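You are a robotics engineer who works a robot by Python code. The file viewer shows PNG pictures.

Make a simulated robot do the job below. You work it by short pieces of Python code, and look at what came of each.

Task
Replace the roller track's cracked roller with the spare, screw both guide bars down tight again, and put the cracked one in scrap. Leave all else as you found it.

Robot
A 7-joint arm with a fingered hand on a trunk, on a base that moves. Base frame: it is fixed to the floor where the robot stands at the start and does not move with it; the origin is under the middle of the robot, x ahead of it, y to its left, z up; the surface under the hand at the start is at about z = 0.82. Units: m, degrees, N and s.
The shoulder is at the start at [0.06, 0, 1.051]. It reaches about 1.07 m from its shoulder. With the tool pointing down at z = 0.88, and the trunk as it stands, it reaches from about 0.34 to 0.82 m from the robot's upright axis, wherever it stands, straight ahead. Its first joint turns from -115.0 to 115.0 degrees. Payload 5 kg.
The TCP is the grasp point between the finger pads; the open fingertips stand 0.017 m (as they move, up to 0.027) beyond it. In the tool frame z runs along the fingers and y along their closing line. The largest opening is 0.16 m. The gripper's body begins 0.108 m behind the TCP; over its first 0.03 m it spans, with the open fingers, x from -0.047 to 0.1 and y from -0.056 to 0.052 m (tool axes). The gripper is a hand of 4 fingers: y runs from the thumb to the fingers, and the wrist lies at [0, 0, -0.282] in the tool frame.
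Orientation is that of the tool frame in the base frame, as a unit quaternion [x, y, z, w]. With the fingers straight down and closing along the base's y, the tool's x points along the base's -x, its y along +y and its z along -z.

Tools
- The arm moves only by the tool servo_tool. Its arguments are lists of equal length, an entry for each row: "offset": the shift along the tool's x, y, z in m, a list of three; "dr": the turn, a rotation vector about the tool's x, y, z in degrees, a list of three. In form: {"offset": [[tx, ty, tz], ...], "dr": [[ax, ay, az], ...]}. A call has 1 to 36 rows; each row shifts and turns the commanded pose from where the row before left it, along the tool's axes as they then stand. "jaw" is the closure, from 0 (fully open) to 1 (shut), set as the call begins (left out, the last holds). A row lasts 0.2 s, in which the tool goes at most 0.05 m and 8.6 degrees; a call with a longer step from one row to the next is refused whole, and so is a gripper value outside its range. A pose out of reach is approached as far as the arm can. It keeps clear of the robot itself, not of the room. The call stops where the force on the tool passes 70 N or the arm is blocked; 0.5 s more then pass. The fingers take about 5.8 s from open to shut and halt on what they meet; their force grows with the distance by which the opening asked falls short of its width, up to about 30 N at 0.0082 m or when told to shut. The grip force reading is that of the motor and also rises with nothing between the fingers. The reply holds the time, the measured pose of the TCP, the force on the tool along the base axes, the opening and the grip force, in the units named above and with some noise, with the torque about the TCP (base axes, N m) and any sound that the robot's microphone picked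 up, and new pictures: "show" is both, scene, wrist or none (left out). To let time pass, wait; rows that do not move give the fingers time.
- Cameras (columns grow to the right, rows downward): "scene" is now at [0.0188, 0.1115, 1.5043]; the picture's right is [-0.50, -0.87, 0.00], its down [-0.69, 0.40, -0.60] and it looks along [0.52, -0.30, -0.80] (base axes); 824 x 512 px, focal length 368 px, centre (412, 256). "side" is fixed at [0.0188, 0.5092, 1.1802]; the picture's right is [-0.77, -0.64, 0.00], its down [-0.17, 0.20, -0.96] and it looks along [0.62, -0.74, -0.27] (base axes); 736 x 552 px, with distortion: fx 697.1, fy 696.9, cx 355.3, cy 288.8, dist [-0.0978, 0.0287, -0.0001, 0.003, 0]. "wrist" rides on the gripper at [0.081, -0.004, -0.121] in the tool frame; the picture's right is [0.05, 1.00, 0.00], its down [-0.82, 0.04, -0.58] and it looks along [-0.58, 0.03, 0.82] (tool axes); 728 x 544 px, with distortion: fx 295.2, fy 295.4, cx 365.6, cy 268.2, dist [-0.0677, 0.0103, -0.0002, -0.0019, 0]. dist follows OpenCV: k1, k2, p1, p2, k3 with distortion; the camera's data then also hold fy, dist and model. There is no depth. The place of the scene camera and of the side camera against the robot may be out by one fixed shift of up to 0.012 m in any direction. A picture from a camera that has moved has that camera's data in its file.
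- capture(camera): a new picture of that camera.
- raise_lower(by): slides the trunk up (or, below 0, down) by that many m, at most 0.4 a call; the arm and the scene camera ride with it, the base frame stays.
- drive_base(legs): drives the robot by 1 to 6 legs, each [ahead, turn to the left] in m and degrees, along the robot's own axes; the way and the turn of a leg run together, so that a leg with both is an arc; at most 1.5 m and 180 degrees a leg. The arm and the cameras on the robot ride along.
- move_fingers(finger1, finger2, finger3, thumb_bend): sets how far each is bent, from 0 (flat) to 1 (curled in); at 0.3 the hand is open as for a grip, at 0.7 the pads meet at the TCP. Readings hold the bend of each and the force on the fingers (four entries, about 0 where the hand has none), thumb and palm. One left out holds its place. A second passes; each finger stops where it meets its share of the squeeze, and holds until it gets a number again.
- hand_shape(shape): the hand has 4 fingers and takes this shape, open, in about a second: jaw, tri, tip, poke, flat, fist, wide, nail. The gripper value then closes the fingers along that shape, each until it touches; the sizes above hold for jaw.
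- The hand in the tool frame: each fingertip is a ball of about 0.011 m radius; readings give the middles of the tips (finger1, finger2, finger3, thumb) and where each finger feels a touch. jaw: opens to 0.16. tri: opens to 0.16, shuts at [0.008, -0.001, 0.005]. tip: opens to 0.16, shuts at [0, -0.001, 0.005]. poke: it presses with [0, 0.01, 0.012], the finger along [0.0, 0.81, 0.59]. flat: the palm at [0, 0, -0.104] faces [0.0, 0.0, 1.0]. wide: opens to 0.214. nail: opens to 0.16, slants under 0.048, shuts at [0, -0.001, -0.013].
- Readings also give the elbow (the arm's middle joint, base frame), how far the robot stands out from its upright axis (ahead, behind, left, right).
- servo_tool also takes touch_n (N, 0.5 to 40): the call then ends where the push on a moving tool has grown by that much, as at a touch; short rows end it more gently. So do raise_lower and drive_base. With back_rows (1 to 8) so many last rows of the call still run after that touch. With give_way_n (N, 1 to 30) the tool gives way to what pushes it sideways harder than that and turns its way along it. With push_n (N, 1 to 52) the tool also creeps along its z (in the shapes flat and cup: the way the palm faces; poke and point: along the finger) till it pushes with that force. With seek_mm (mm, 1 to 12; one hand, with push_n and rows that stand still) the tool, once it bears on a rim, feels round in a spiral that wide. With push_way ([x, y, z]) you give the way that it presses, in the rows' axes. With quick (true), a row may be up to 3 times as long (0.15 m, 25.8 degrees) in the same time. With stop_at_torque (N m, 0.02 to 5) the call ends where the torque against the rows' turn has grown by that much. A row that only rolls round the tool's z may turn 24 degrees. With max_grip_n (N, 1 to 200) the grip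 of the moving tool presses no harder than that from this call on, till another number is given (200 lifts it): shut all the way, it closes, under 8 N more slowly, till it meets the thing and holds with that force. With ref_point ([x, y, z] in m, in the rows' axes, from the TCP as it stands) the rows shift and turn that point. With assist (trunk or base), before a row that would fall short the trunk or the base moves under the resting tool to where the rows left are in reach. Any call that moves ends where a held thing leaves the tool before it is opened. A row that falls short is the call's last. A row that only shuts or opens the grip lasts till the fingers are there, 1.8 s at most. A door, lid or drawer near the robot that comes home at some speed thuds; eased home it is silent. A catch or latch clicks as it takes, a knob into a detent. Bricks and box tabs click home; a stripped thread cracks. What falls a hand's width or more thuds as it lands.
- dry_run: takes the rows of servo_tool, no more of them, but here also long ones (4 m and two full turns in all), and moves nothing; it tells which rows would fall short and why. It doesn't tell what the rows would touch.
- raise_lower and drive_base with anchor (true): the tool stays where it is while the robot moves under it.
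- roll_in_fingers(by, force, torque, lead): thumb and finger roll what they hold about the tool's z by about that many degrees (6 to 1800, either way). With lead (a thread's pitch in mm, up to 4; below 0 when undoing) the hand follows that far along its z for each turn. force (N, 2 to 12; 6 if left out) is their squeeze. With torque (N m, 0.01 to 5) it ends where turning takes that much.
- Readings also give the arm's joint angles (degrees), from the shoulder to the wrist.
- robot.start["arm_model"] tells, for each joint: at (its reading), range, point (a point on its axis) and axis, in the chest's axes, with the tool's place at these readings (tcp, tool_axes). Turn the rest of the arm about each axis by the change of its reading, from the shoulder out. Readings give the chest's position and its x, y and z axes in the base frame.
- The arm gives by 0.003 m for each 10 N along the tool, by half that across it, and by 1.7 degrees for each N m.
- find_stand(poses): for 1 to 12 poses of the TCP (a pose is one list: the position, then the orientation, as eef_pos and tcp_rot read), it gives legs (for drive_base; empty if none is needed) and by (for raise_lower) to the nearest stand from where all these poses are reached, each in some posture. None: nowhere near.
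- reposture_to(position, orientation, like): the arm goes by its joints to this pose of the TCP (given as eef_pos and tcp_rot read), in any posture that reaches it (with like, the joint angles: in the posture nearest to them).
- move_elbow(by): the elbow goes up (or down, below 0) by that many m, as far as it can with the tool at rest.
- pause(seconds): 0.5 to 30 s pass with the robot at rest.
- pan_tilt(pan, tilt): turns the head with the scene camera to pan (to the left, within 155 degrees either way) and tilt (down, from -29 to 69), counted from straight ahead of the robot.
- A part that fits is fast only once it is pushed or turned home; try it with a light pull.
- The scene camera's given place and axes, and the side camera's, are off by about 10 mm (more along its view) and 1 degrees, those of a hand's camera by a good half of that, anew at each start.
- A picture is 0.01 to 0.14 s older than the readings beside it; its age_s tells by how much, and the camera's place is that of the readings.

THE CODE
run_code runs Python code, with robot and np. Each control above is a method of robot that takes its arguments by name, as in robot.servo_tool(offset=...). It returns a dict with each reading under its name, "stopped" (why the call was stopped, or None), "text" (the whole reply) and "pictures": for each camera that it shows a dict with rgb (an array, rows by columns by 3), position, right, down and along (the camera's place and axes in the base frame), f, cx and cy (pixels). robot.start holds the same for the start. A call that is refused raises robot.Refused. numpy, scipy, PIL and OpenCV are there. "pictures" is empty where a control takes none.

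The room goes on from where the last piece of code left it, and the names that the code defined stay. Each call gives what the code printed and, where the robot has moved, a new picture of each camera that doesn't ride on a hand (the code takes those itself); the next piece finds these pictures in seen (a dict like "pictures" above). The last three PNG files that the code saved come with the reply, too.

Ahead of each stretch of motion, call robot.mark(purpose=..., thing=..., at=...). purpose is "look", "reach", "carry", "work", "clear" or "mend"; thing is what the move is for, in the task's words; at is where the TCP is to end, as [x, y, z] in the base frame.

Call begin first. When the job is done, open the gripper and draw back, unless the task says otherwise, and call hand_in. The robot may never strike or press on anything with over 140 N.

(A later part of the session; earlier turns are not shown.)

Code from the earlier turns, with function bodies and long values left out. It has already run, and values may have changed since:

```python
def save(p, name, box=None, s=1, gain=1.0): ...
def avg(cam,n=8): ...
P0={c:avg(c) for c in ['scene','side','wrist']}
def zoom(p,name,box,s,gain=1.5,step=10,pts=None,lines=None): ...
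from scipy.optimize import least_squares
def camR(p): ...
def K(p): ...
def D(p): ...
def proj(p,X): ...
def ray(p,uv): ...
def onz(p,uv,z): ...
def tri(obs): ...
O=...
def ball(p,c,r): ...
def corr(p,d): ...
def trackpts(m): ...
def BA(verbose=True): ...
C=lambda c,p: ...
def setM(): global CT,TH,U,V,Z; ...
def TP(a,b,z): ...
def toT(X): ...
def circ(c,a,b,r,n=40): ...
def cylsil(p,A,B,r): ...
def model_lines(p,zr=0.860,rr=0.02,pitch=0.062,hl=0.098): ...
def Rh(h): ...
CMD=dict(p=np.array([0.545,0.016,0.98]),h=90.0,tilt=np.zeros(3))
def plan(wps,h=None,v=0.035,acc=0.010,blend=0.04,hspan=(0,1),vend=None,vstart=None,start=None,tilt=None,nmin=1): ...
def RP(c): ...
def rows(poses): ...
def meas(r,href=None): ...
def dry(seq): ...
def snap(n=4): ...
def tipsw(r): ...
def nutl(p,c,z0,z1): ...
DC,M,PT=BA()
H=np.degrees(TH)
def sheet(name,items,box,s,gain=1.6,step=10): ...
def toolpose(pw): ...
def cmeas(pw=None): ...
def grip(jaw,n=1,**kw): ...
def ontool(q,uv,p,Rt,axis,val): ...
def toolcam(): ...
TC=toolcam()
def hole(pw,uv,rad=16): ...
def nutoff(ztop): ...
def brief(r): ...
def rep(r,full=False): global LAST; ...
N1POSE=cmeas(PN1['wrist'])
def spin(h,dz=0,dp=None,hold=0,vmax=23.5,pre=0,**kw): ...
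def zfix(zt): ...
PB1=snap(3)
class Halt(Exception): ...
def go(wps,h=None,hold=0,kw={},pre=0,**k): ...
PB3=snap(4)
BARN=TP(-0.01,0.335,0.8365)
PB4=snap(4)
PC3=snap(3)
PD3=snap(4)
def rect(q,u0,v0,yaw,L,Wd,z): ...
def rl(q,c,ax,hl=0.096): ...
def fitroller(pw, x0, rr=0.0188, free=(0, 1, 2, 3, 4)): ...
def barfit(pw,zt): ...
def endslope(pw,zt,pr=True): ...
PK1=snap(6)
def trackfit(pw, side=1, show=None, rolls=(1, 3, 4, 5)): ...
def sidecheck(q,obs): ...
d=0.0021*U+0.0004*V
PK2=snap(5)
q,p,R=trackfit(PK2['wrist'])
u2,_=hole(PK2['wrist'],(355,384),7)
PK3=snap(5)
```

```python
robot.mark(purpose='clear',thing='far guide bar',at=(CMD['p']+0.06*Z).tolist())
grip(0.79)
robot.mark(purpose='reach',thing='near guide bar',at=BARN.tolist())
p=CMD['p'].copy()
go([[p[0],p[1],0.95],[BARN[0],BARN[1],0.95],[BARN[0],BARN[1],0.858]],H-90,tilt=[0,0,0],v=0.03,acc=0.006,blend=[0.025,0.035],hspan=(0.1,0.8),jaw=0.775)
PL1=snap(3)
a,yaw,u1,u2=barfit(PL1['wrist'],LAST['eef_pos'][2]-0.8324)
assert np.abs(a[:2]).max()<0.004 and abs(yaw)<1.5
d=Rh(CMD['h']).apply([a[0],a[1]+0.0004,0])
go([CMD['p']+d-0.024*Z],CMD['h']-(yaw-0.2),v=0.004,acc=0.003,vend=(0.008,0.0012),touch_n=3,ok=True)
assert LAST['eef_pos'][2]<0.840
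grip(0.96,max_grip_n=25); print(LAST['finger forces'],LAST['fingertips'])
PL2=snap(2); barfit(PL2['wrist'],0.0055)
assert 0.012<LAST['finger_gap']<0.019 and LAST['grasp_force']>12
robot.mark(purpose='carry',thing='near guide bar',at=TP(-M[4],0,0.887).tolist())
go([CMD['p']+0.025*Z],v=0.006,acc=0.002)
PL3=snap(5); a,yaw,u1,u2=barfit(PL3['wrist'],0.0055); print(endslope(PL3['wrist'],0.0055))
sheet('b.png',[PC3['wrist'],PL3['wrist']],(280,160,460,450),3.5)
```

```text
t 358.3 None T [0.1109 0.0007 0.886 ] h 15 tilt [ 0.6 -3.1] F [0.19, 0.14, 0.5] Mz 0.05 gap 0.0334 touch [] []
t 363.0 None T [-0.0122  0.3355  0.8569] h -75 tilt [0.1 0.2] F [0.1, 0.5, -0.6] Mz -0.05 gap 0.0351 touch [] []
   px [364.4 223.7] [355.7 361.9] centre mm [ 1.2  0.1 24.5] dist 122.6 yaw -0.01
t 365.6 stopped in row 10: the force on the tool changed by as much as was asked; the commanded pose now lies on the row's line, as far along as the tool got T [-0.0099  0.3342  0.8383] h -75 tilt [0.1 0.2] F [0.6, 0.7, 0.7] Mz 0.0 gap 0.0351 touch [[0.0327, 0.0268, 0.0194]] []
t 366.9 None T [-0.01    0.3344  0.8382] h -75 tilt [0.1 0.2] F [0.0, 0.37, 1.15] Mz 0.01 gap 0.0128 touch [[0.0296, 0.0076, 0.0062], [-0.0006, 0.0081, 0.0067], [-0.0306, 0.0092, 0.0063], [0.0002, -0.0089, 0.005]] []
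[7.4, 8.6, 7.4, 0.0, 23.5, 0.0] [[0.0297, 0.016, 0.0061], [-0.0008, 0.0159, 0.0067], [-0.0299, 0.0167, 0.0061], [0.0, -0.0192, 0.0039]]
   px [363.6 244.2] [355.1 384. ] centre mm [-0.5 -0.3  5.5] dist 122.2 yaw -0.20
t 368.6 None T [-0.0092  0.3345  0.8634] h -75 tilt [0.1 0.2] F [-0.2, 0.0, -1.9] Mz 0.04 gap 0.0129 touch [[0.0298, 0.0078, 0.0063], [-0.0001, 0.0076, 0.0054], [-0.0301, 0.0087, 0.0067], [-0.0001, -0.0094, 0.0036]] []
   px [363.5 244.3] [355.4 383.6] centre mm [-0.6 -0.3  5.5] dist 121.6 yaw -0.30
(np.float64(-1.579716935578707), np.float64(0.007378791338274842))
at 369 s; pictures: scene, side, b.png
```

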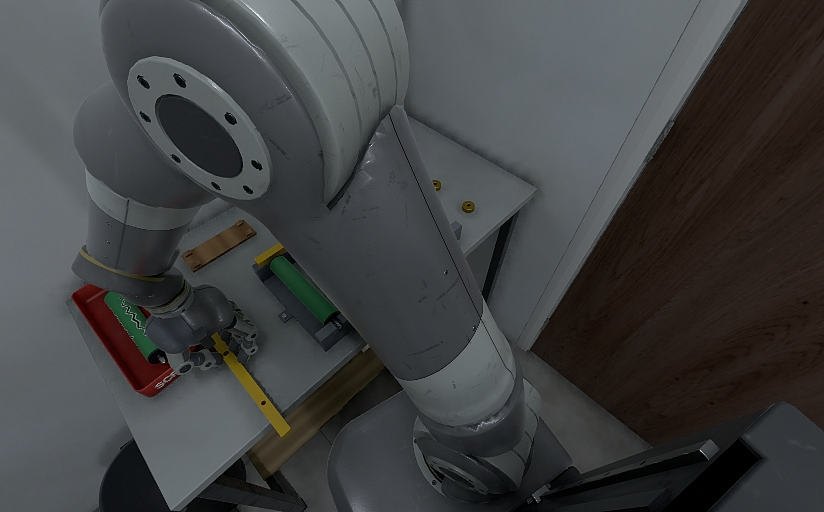

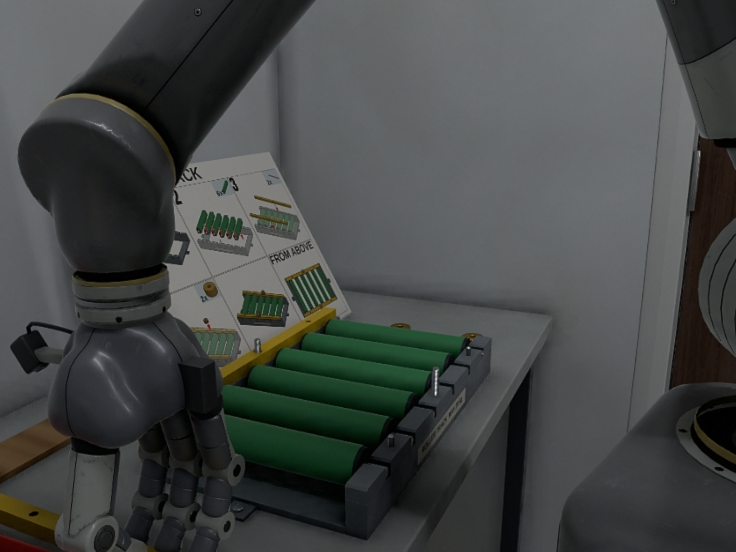

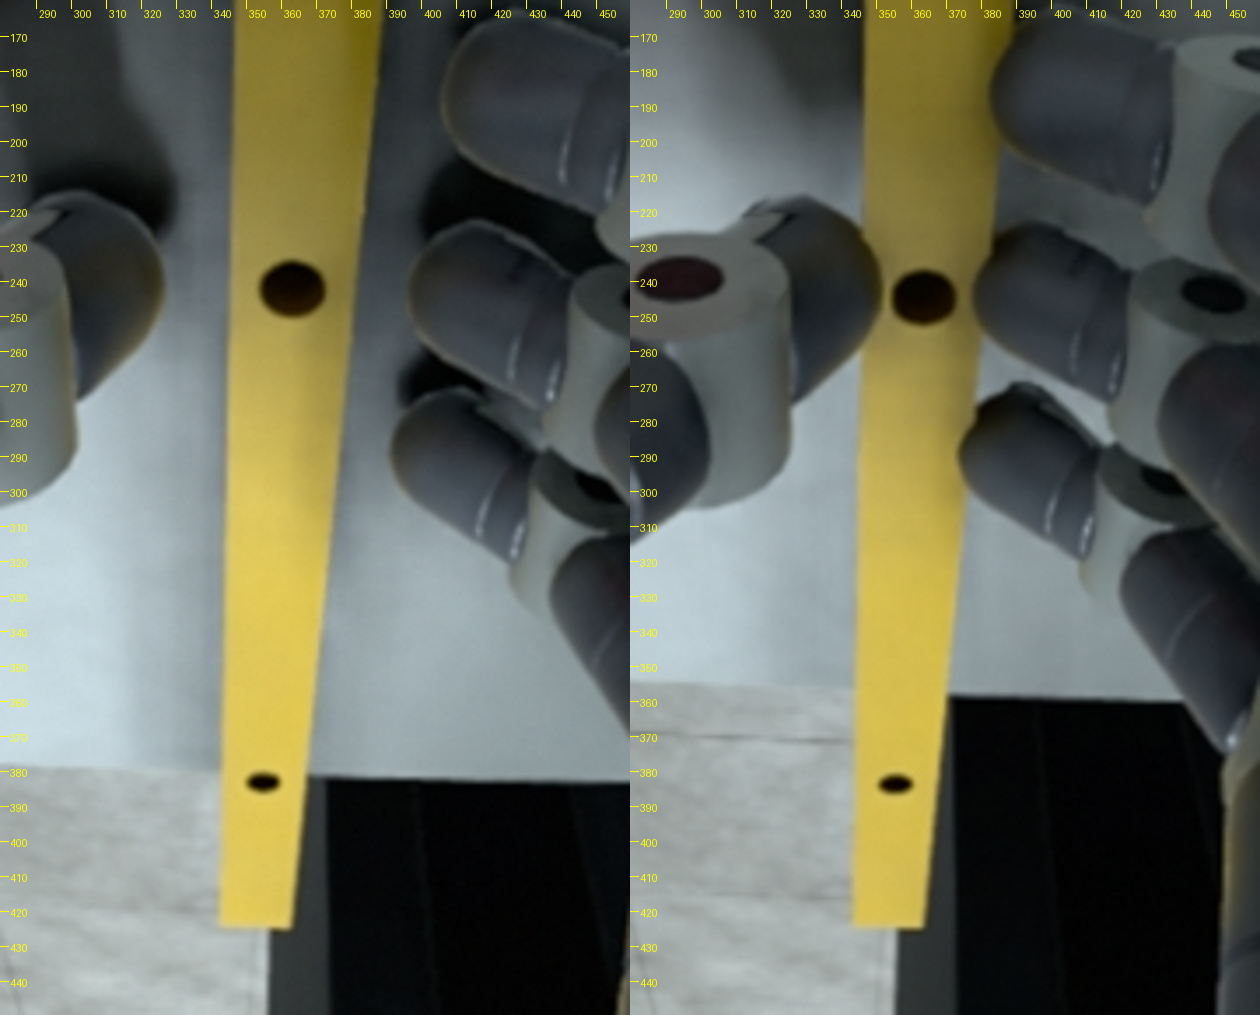

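```python
a0,yaw0,_,_=barfit(PB4['wrist'],0.002); a,yaw,u1,u2=barfit(PL3['wrist'],0.007)
hh=-165.3+(yaw-yaw0)
T=TP(-0.1103,0.0014,0)+Rh(hh).apply(a0-a); T[2]=0.9005+0.014+0.007
p=CMD['p'].copy()
go([[p[0],p[1],0.95],[T[0],T[1],0.95],T],hh,v=0.028,acc=0.004,blend=[0.03,0.02],hspan=(0.2,0.9))
PM1=snap(6); RM1=LAST; print(endslope(PM1['wrist'],0.007))
for P,uv,uv2 in ((PB1,(363.6,236.2),(354.2,359.0)),(PB3,(363.8,267.3),(355.2,389.3))):
    q,p,R=trackfit(P['wrist'],-1); print('stud',toT(onz(q,uv,0.8963)),'pin hole',toT(onz(q,uv2,0.8814)))
for P,zt in ((PB4,0.002),(PM1,0.007)):
    a,yaw,u1,u2=barfit(P['wrist'],zt); q,p,R=trackfit(P['wrist'],-1,show='b.png'); print('hole',toT(p+R.apply(a)),'pin hole',toT(p+R.apply(onz(TC,u2,zt))))
zoom(PM1['side'],'a.png',(335,325,475,465),9)
```

```text
px [363.2 247.6] [355.  389.5] centre mm [-0.4 -0.5  2. ] dist 124.2 yaw -0.30
   px [363.5 244.3] [355.4 383.6] centre mm [-1.5 -0.3  7. ] dist 123.0 yaw -0.30
t 373.9 None T [-0.1117 -0.0021  0.9215] h -165 tilt [-0.   0.2] F [1.2, 0.0, -2.0] Mz 0.03 gap 0.0128 touch [[0.0304, 0.0072, 0.0057], [-0.0001, 0.0078, 0.006], [-0.03, 0.0079, 0.0065], [0.0005, -0.0103, 0.0045]] []
(np.float64(2.2099654743287753), np.float64(0.005348055881846706))
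   fit dU,dV,dZ mm [ 2.9  0.1 -1.1] yaw -0.15 n 170 rms 0.69
stud [-0.1085 -0.0002  0.8963] pin hole [-0.1079  0.1223  0.8814]
   fit dU,dV,dZ mm [ 2.8 -0.4 -1.6] yaw -0.13 n 125 rms 0.85
stud [-0.1087  0.0004  0.8963] pin hole [-0.1086  0.1229  0.8814]
   px [363.2 247.6] [355.  389.5] centre mm [-0.4 -0.5  2. ] dist 124.2 yaw -0.30
   fit dU,dV,dZ mm [ 2.1  1.3 -0.3] yaw -0.10 n 142 rms 0.41
hole [-0.1076  0.0001  0.9162] pin hole [-0.1077  0.1242  0.9163]
   px [359.5 243.5] [354.4 385.3] centre mm [-1.1 -2.3  7. ] dist 125.8 yaw -0.89
   fit dU,dV,dZ mm [ 2.1 -1.2  0. ] yaw -0.18 n 140 rms 0.66
hole [-0.1063 -0.0033  0.9153] pin hole [-0.1082  0.1224  0.9153]
at 374 s; pictures: scene, side, b.png, a.png
```

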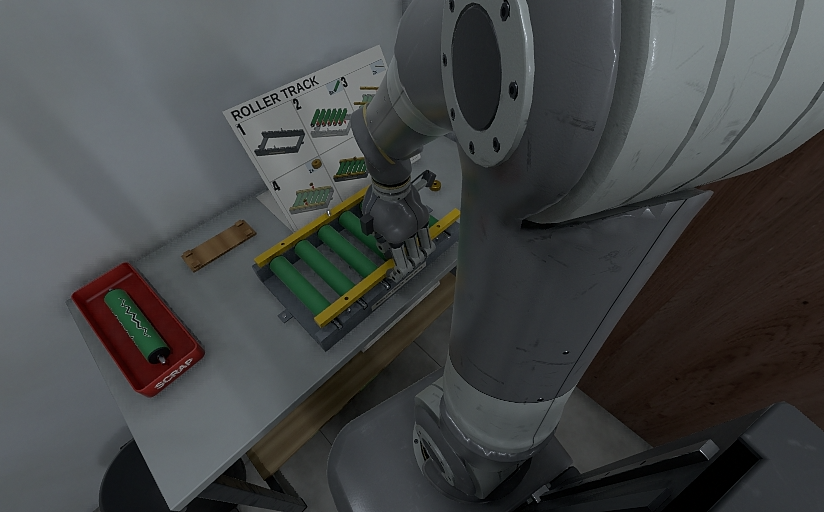

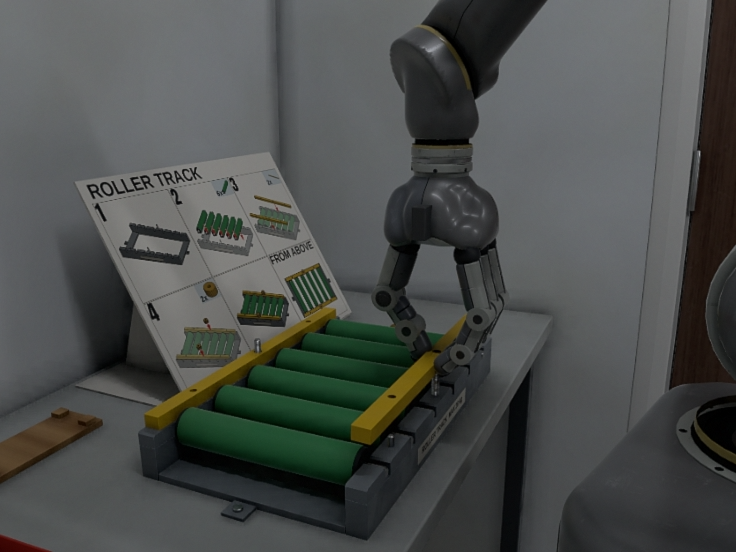

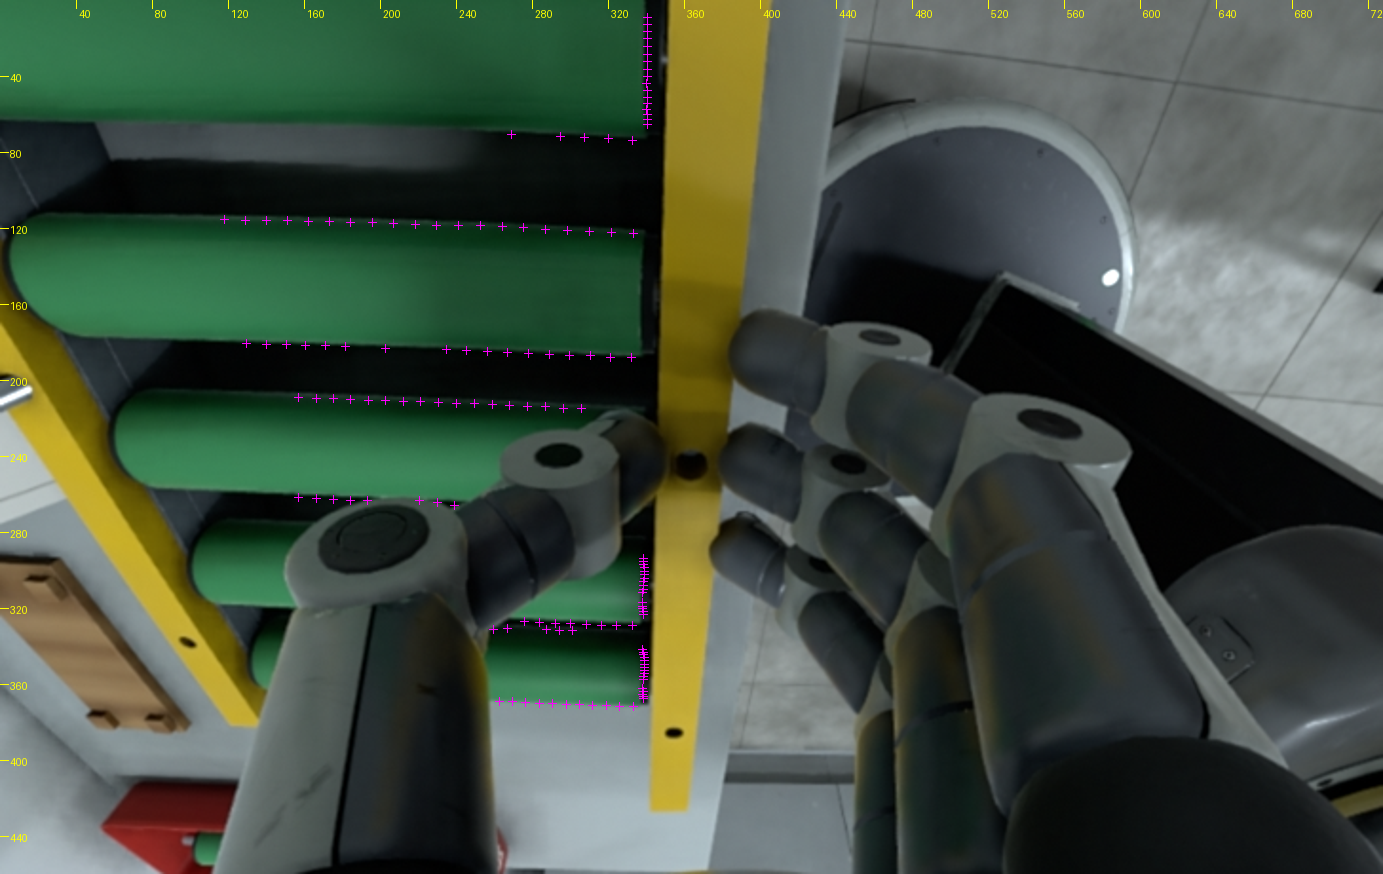

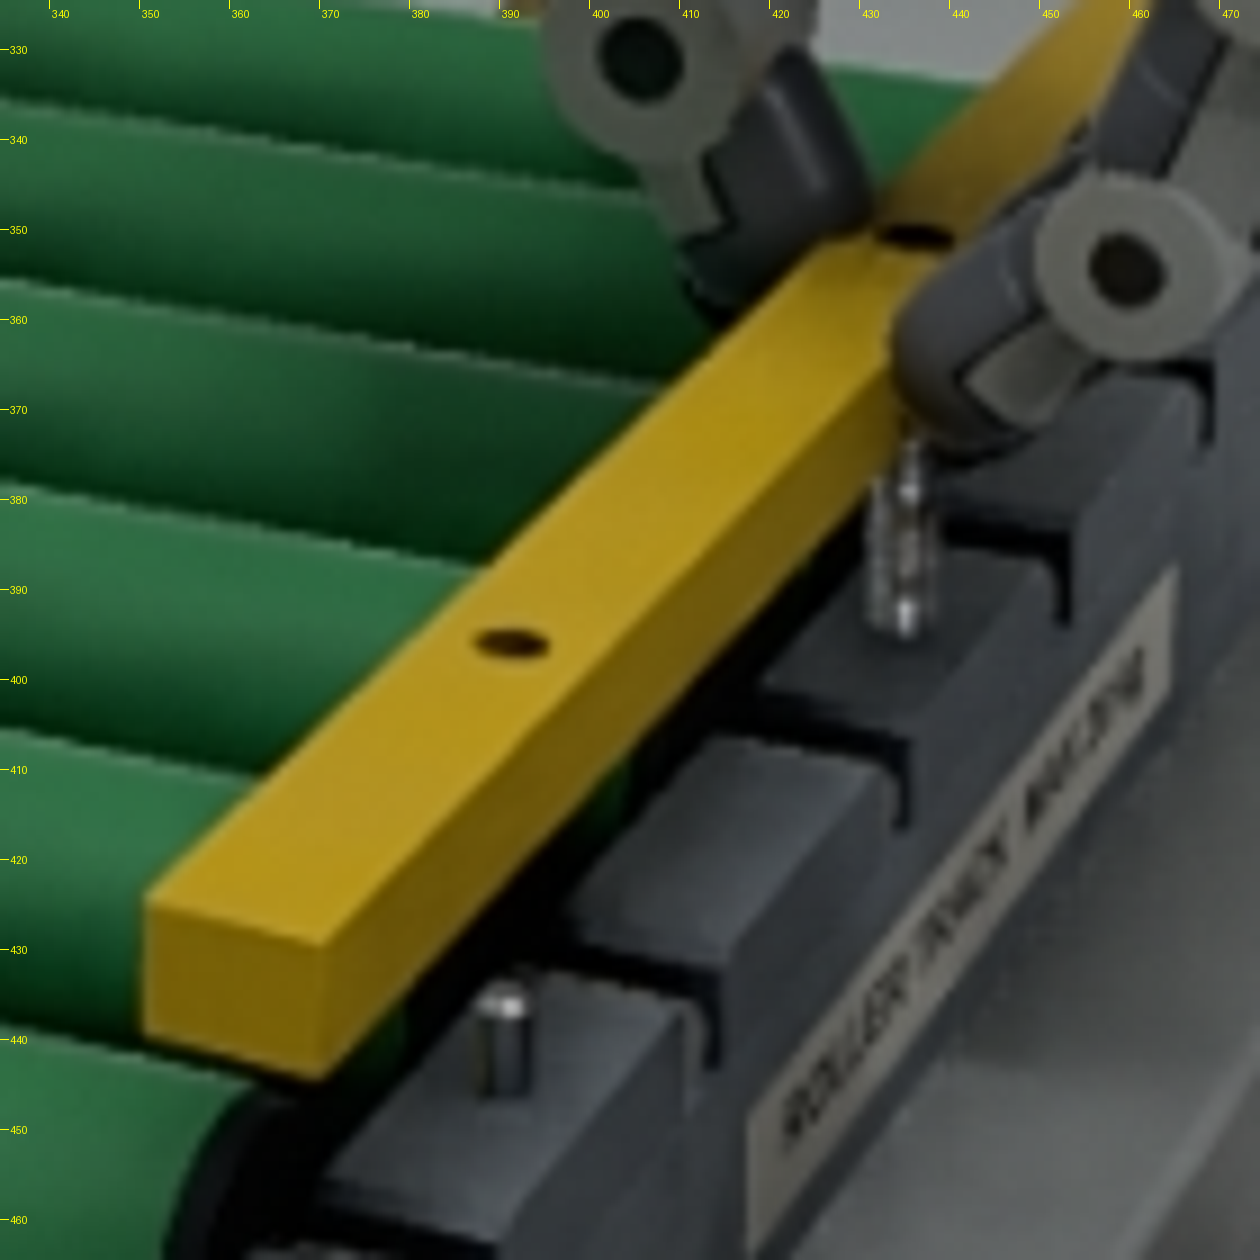

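```python
sheet('a.png',[PB4['wrist'],PL3['wrist'],PM1['wrist']],(343,225,385,267),11,2.6,5)
sheet('b.png',[PB4['wrist'],PL3['wrist'],PM1['wrist']],(333,375,375,435),11,1.6,5)
sidecheck(C('side',PM1['side']),dict(nli=(350.5,424.5),nlo=(370.3,429.7),nlob=(370.2,444.7),nhl=(391.3,396.0),ns=(436.0,350.8)))
q,p,R=trackfit(PM1['wrist'],-1)
for zt in (0.006,0.007): print(toT(p+R.apply(onz(TC,(363.2,244.3),zt))),toT(p+R.apply(onz(TC,(354.4,385.3),zt))))
```

```text
nli dU mm -0.0 z 0.9172
nlo dU mm -0.2 z 0.9161
nlob dU mm -0.5 z 0.9030
nhl dU mm -0.4 z 0.9165
ns dU mm -0.4 z 0.9158
   fit dU,dV,dZ mm [ 2.1 -1.2  0. ] yaw -0.18 n 140 rms 0.66
[-0.1081 -0.0035  0.9163] [-0.1082  0.1209  0.9163]
[-0.1082 -0.0029  0.9153] [-0.1082  0.1224  0.9153]
at 374 s; pictures: a.png, b.png
```

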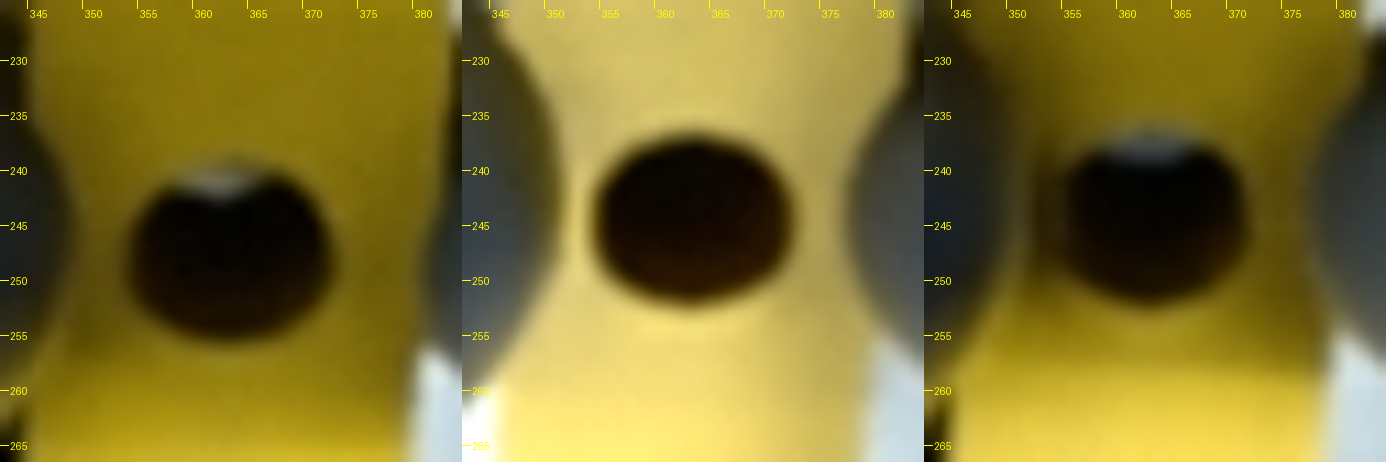

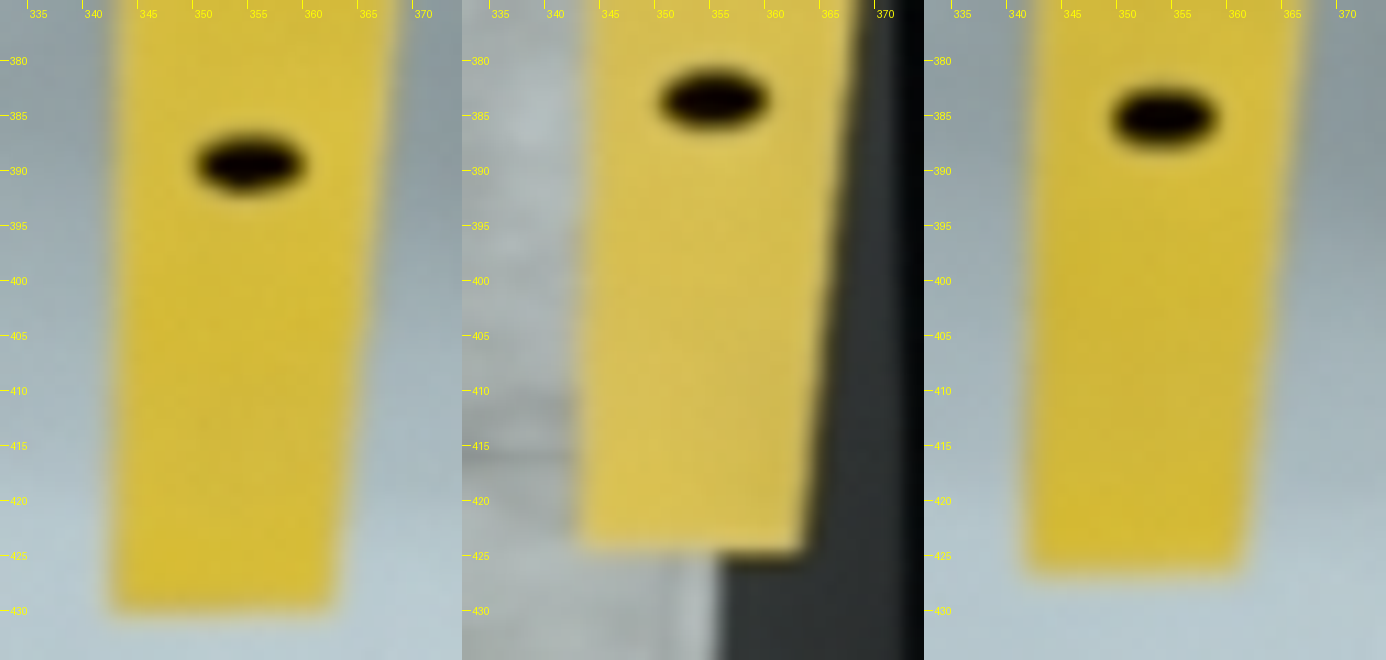

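```python
d=-0.0001*U+0.0026*V
go([CMD['p']+d-0.0025*Z],tilt=2.6*V,v=0.001,acc=0.002,nmin=4)
PM2=snap(4); q,p,R=trackfit(PM2['wrist'],-1)
u2,_=hole(PM2['wrist'],(355,385),7); hc=toT(p+R.apply(onz(TC,(363.2,244.3),0.0065))); print(hc,toT(p+R.apply(onz(TC,u2,0.006))))
e=np.array([-0.1086,0.0001])-hc[:2]; print(e); assert np.abs(e).max()<0.0025
d=0.8*(e[0]*U+e[1]*V)
go([CMD['p']+d-0.001*Z,CMD['p']+d-0.017*Z],blend=0.0005,v=0.0015,acc=0.002,vstart=(0.006,0.001),touch_n=4,ok=True)
PM3=snap(5); q,p,R=trackfit(PM3['wrist'],-1); u2,_=hole(PM3['wrist'],(355,385),7); print('pin hole',toT(p+R.apply(onz(TC,u2,0.006))))
zoom(PM3['side'],'a.png',(335,335,475,475),8)
zoom(PM3['wrist'],'b.png',(320,210,410,280),9,2.2)
```

```text
t 375.2 None T [-0.1113  0.003   0.9184] h -165 tilt [-0.6  2.4] F [-0.1, -1.0, -1.0] Mz 0.01 gap 0.0128 touch [[0.0303, 0.0081, 0.0063], [0.0002, 0.0081, 0.0058], [-0.0301, 0.0076, 0.0062], [-0.0003, -0.0101, 0.0039]] []
   fit dU,dV,dZ mm [ 1.4 -2.   0. ] yaw -0.06 n 134 rms 0.67
[-0.1084  0.0002  0.9125] [-0.1086  0.1239  0.913 ]
[-0.0002 -0.0001]
t 378.4 None T [-0.1108  0.0012  0.9013] h -165 tilt [-0.6  2.4] F [0.3, -0.4, -1.0] Mz 0.01 gap 0.0128 touch [[0.0299, 0.0082, 0.006], [0.0002, 0.008, 0.0057], [-0.0293, 0.0084, 0.0066], [-0.0003, -0.0106, 0.0041]] []
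   fit dU,dV,dZ mm [ 2.6 -0.6 -0.1] yaw -0.06 n 114 rms 0.74
pin hole [-0.1088  0.1235  0.896 ]
at 378 s; pictures: scene, side, a.png, b.png
```

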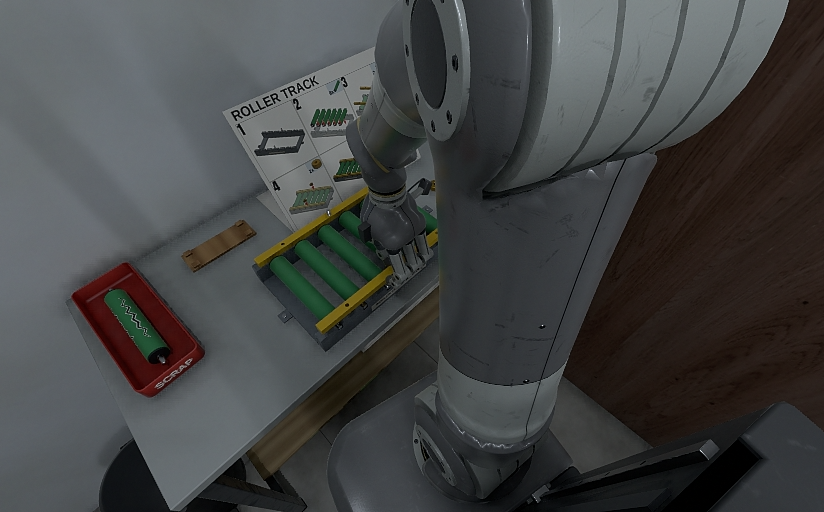

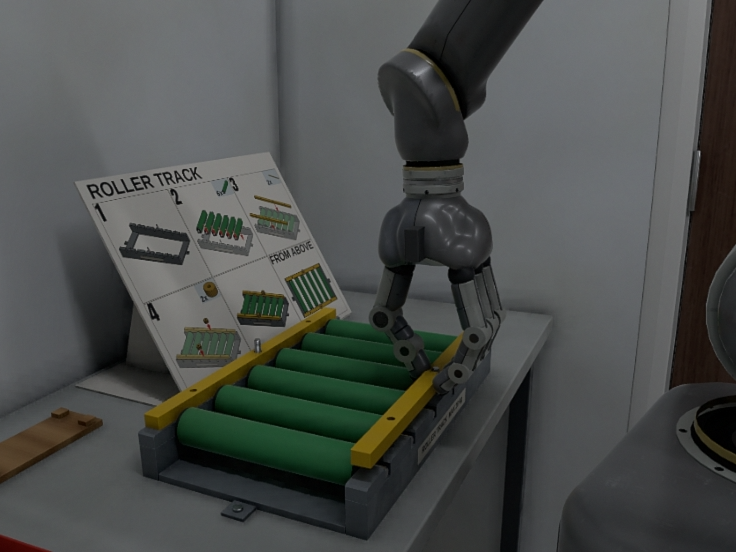

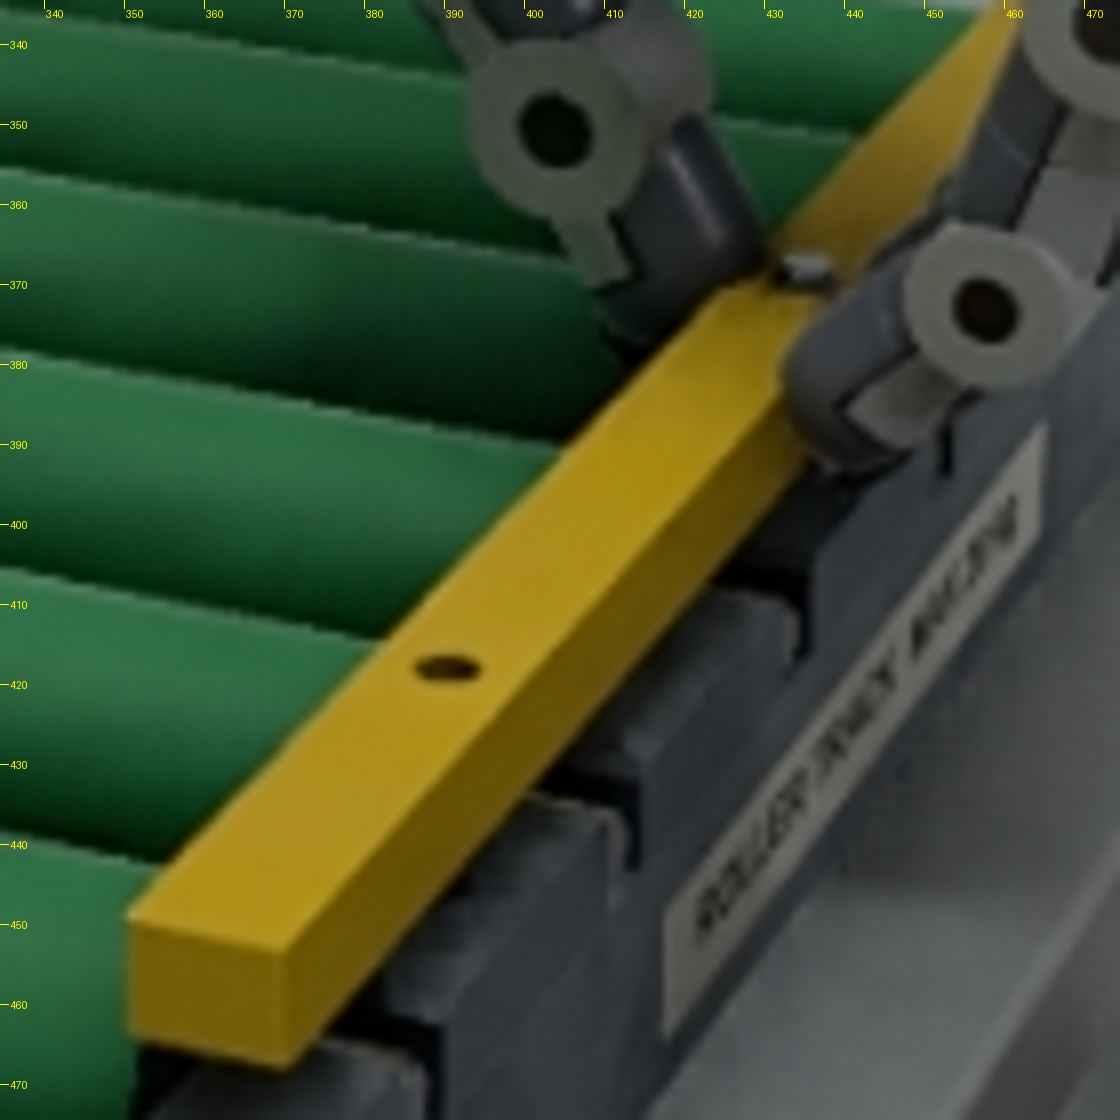

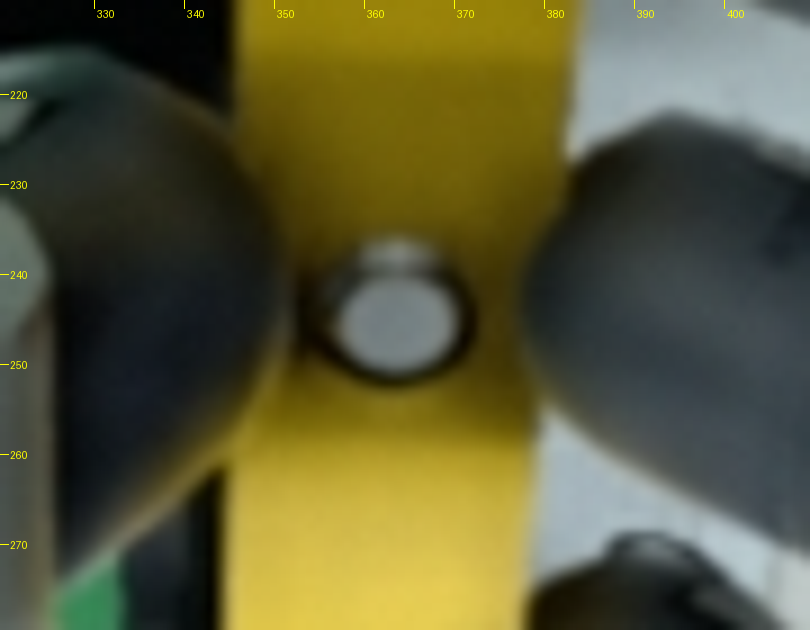

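```python
go([CMD['p']-0.018*Z],v=0.0013,acc=0.002,touch_n=5,ok=True)
PM4=snap(5)
sheet('a.png',[PB3['side'],PM4['side']],(335,335,475,495),5)
```

```text
t 381.5 stopped in row 13: the force on the tool changed by as much as was asked; the commanded pose now lies on the row's line, as far along as the tool got T [-0.1105  0.0011  0.8876] h -165 tilt [-0.5  2.3] F [0.3, -0.6, 0.8] Mz 0.04 gap 0.0129 touch [[0.0301, 0.0078, 0.0059], [-0.0008, 0.0081, 0.0062], [-0.0302, 0.0082, 0.0061], [0.0003, -0.0098, 0.0044]] []
at 381 s; pictures: scene, side, a.png
```

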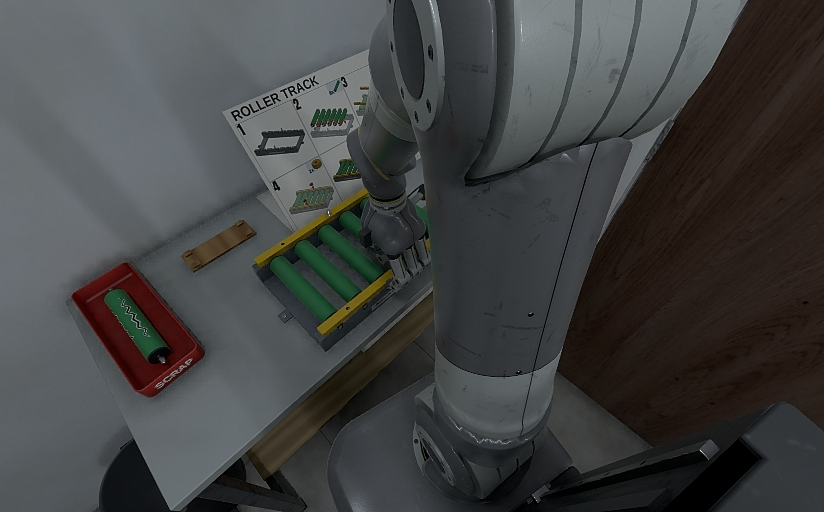

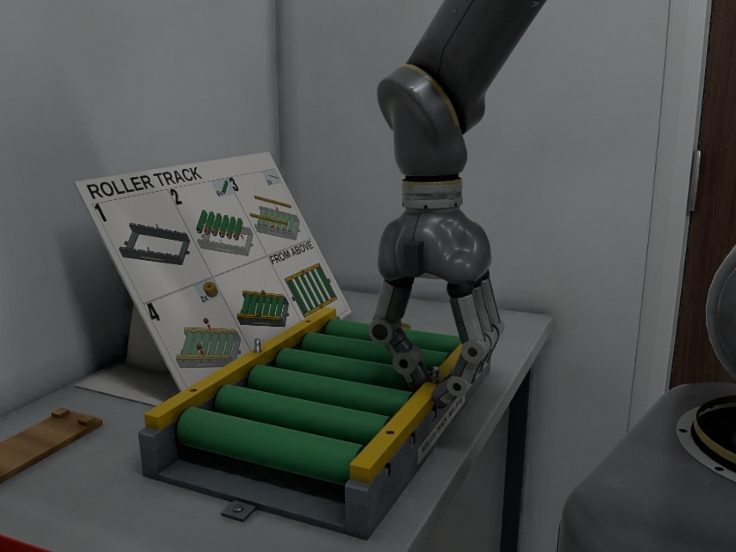

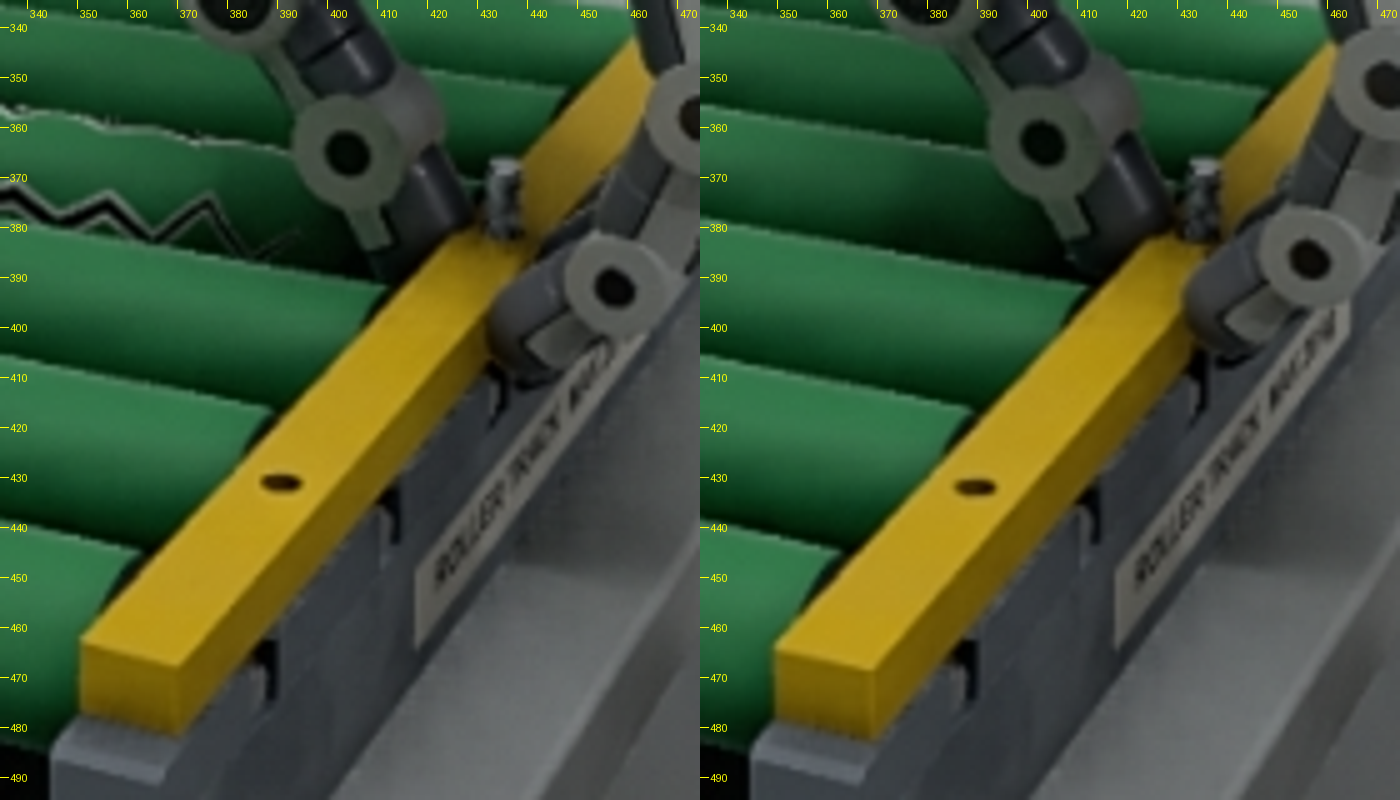

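```python
robot.mark(purpose='clear',thing='near guide bar',at=(CMD['p']+0.05*Z).tolist())
grip(0.79)
NP1=0.5*(N1POSE['p']+TP(-0.0709,-0.2896,0.8361))+np.array([-0.0001,0.0026,0]); print(toT(NP1))
robot.mark(purpose='reach',thing='nut of the near guide bar',at=NP1.tolist())
p=CMD['p'].copy()
go([[p[0],p[1],0.94],TP(-0.105,-0.035,0.94)],-155,tilt=[0,0,0],v=0.03,acc=0.006,blend=0.02,hspan=(0.4,1))
r=rep(robot.hand_shape(shape='tip')); assert not r['stopped']
go([[NP1[0],NP1[1],0.94],[NP1[0],NP1[1],0.858]],-60,v=0.022,acc=0.006,blend=0.025,hspan=(0,0.78),jaw=0.70)
w,pw=nutoff(0.8324)
zoom(pw,'a.png',(0,0,728,544),1.5,1.5,40)
```

```text
t 382.6 None T [-0.1103  0.0013  0.8873] h -165 tilt [-0.5  2.3] F [-0.19, -0.24, 0.78] Mz 0.0 gap 0.0323 touch [] []
[-0.0706 -0.2878  0.8377]
t 384.5 None T [-0.1048 -0.0362  0.9405] h -155 tilt [0.1 0.1] F [0.9, 0.7, -0.4] Mz 0.02 gap 0.0329 touch [] []
t 385.4 None T [-0.105  -0.0358  0.9406] h -155 tilt [-0.1  0.2] F [-0.3, -0.6, -0.1] Mz 0.0 gap 0.1596 touch [] []
t 389.8 None T [-0.0711 -0.2893  0.8568] h -60 tilt [0.1 0. ] F [-0.5, 0.3, 0.9] Mz 0.01 gap 0.0481 touch [] []
   hole [361.8 223.8] area 155 zt 0.0255 world off mm [-0.2  1.5  0. ]
at 390 s; pictures: scene, side, a.png
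```

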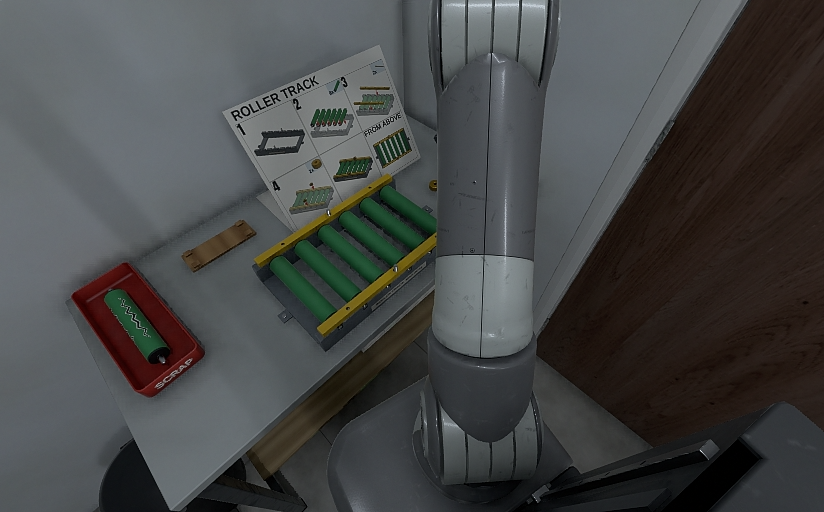

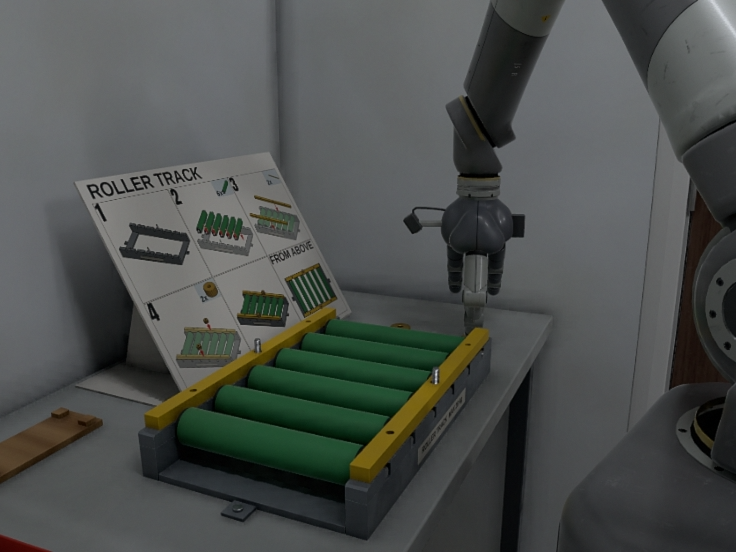

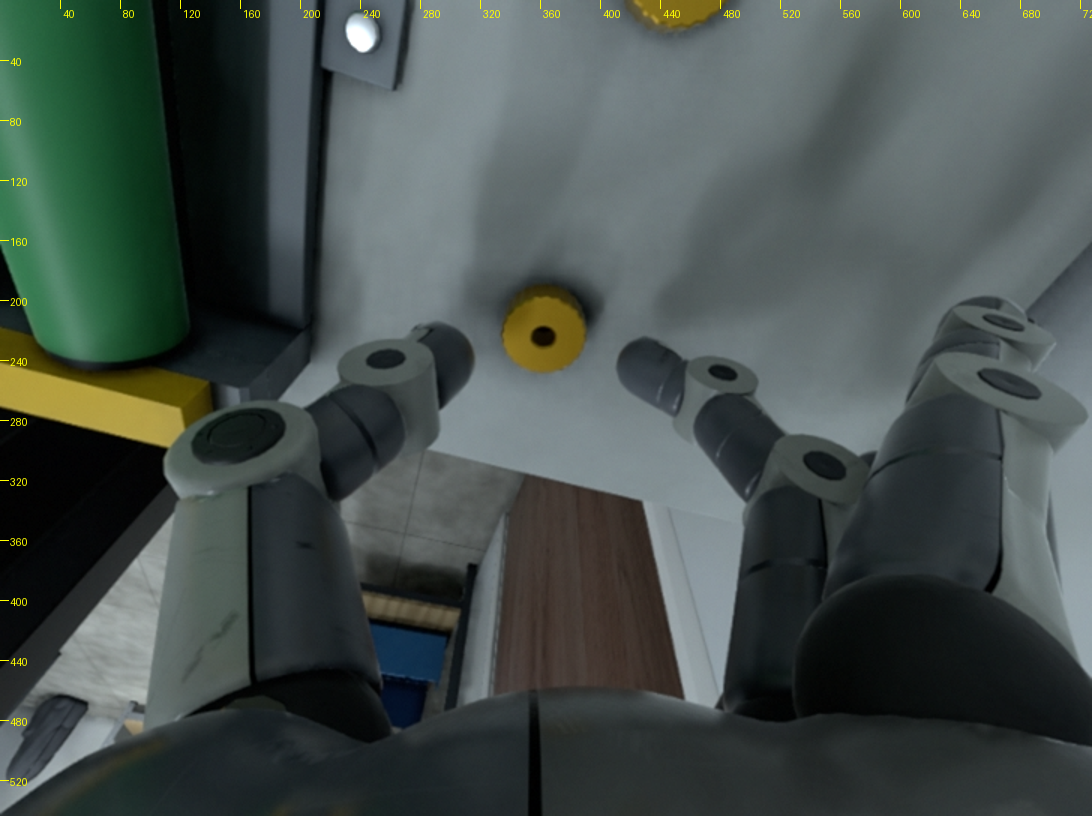

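```python
def picknut(w):
    go([CMD['p']+0.8*w-0.023*Z],v=0.004,acc=0.003,vend=(0.008,0.0012),touch_n=3,jaw=0.74,ok=True)
    assert LAST['eef_pos'][2]<0.8405
    w,pw=nutoff(0.8324); W=[pw]
    e=Rh(CMD['h']).inv().apply(w); assert abs(e[0])<0.002
    rep(robot.servo_tool(offset=[[0,0,0.0006]]+[[0,0,0]]*3,dr=[[0,0,0]]*4,jaw=0.86,max_grip_n=13)); CMD['p']=CMD['p']-0.0006*Z
    print(LAST['finger forces'],LAST['fingertips']); W.append(avg('wrist',3))
    assert not LAST['stopped'] and 0.025<LAST['finger_gap']<0.033
    return W
W=picknut(w)
robot.mark(purpose='carry',thing='nut of the near guide bar',at=TP(-M[4],0,0.906).tolist())
try: go([CMD['p']+0.02*Z],v=0.006,acc=0.002)
finally:
    W.append(avg('wrist',3)); sheet('a.png',W,(320,195,410,280),5)
```

```text
t 392.8 stopped in row 12: the force on the tool changed by as much as was asked; the commanded pose now lies on the row's line, as far along as the tool got T [-0.0694 -0.287   0.839 ] h -60 tilt [0. 0.] F [-0.6, 0.2, -0.1] Mz 0.02 gap 0.0415 touch [[-0.0001, 0.0299, 0.0191], [0.0004, -0.0376, 0.0189]] []
   hole [364.2 242.9] area 189 zt 0.0074 world off mm [-0.7 -0.5  0. ]
t 394.8 None T [-0.0694 -0.2867  0.8387] h -60 tilt [0.2 0.1] F [-0.4, 1.08, 2.29] Mz 0.0 gap 0.029 touch [[0.0008, 0.0149, 0.0047], [-0.0006, -0.0184, 0.0078]] []
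[0.0, 10.4, 0.0, 0.1, 13.2, 0.0] [[0.0297, 0.0997, 0.0025], [0.0001, 0.0221, 0.0051], [-0.0307, 0.101, 0.0021], [-0.0001, -0.026, 0.0043]]
t 396.4 None T [-0.0687 -0.2865  0.8577] h -60 tilt [0. 0.] F [-0.2, 0.7, -0.1] Mz -0.05 gap 0.029 touch [[0.0009, 0.0146, 0.0058], [-0.0005, -0.0156, 0.0049]] []
at 396 s; pictures: scene, side, a.png
```

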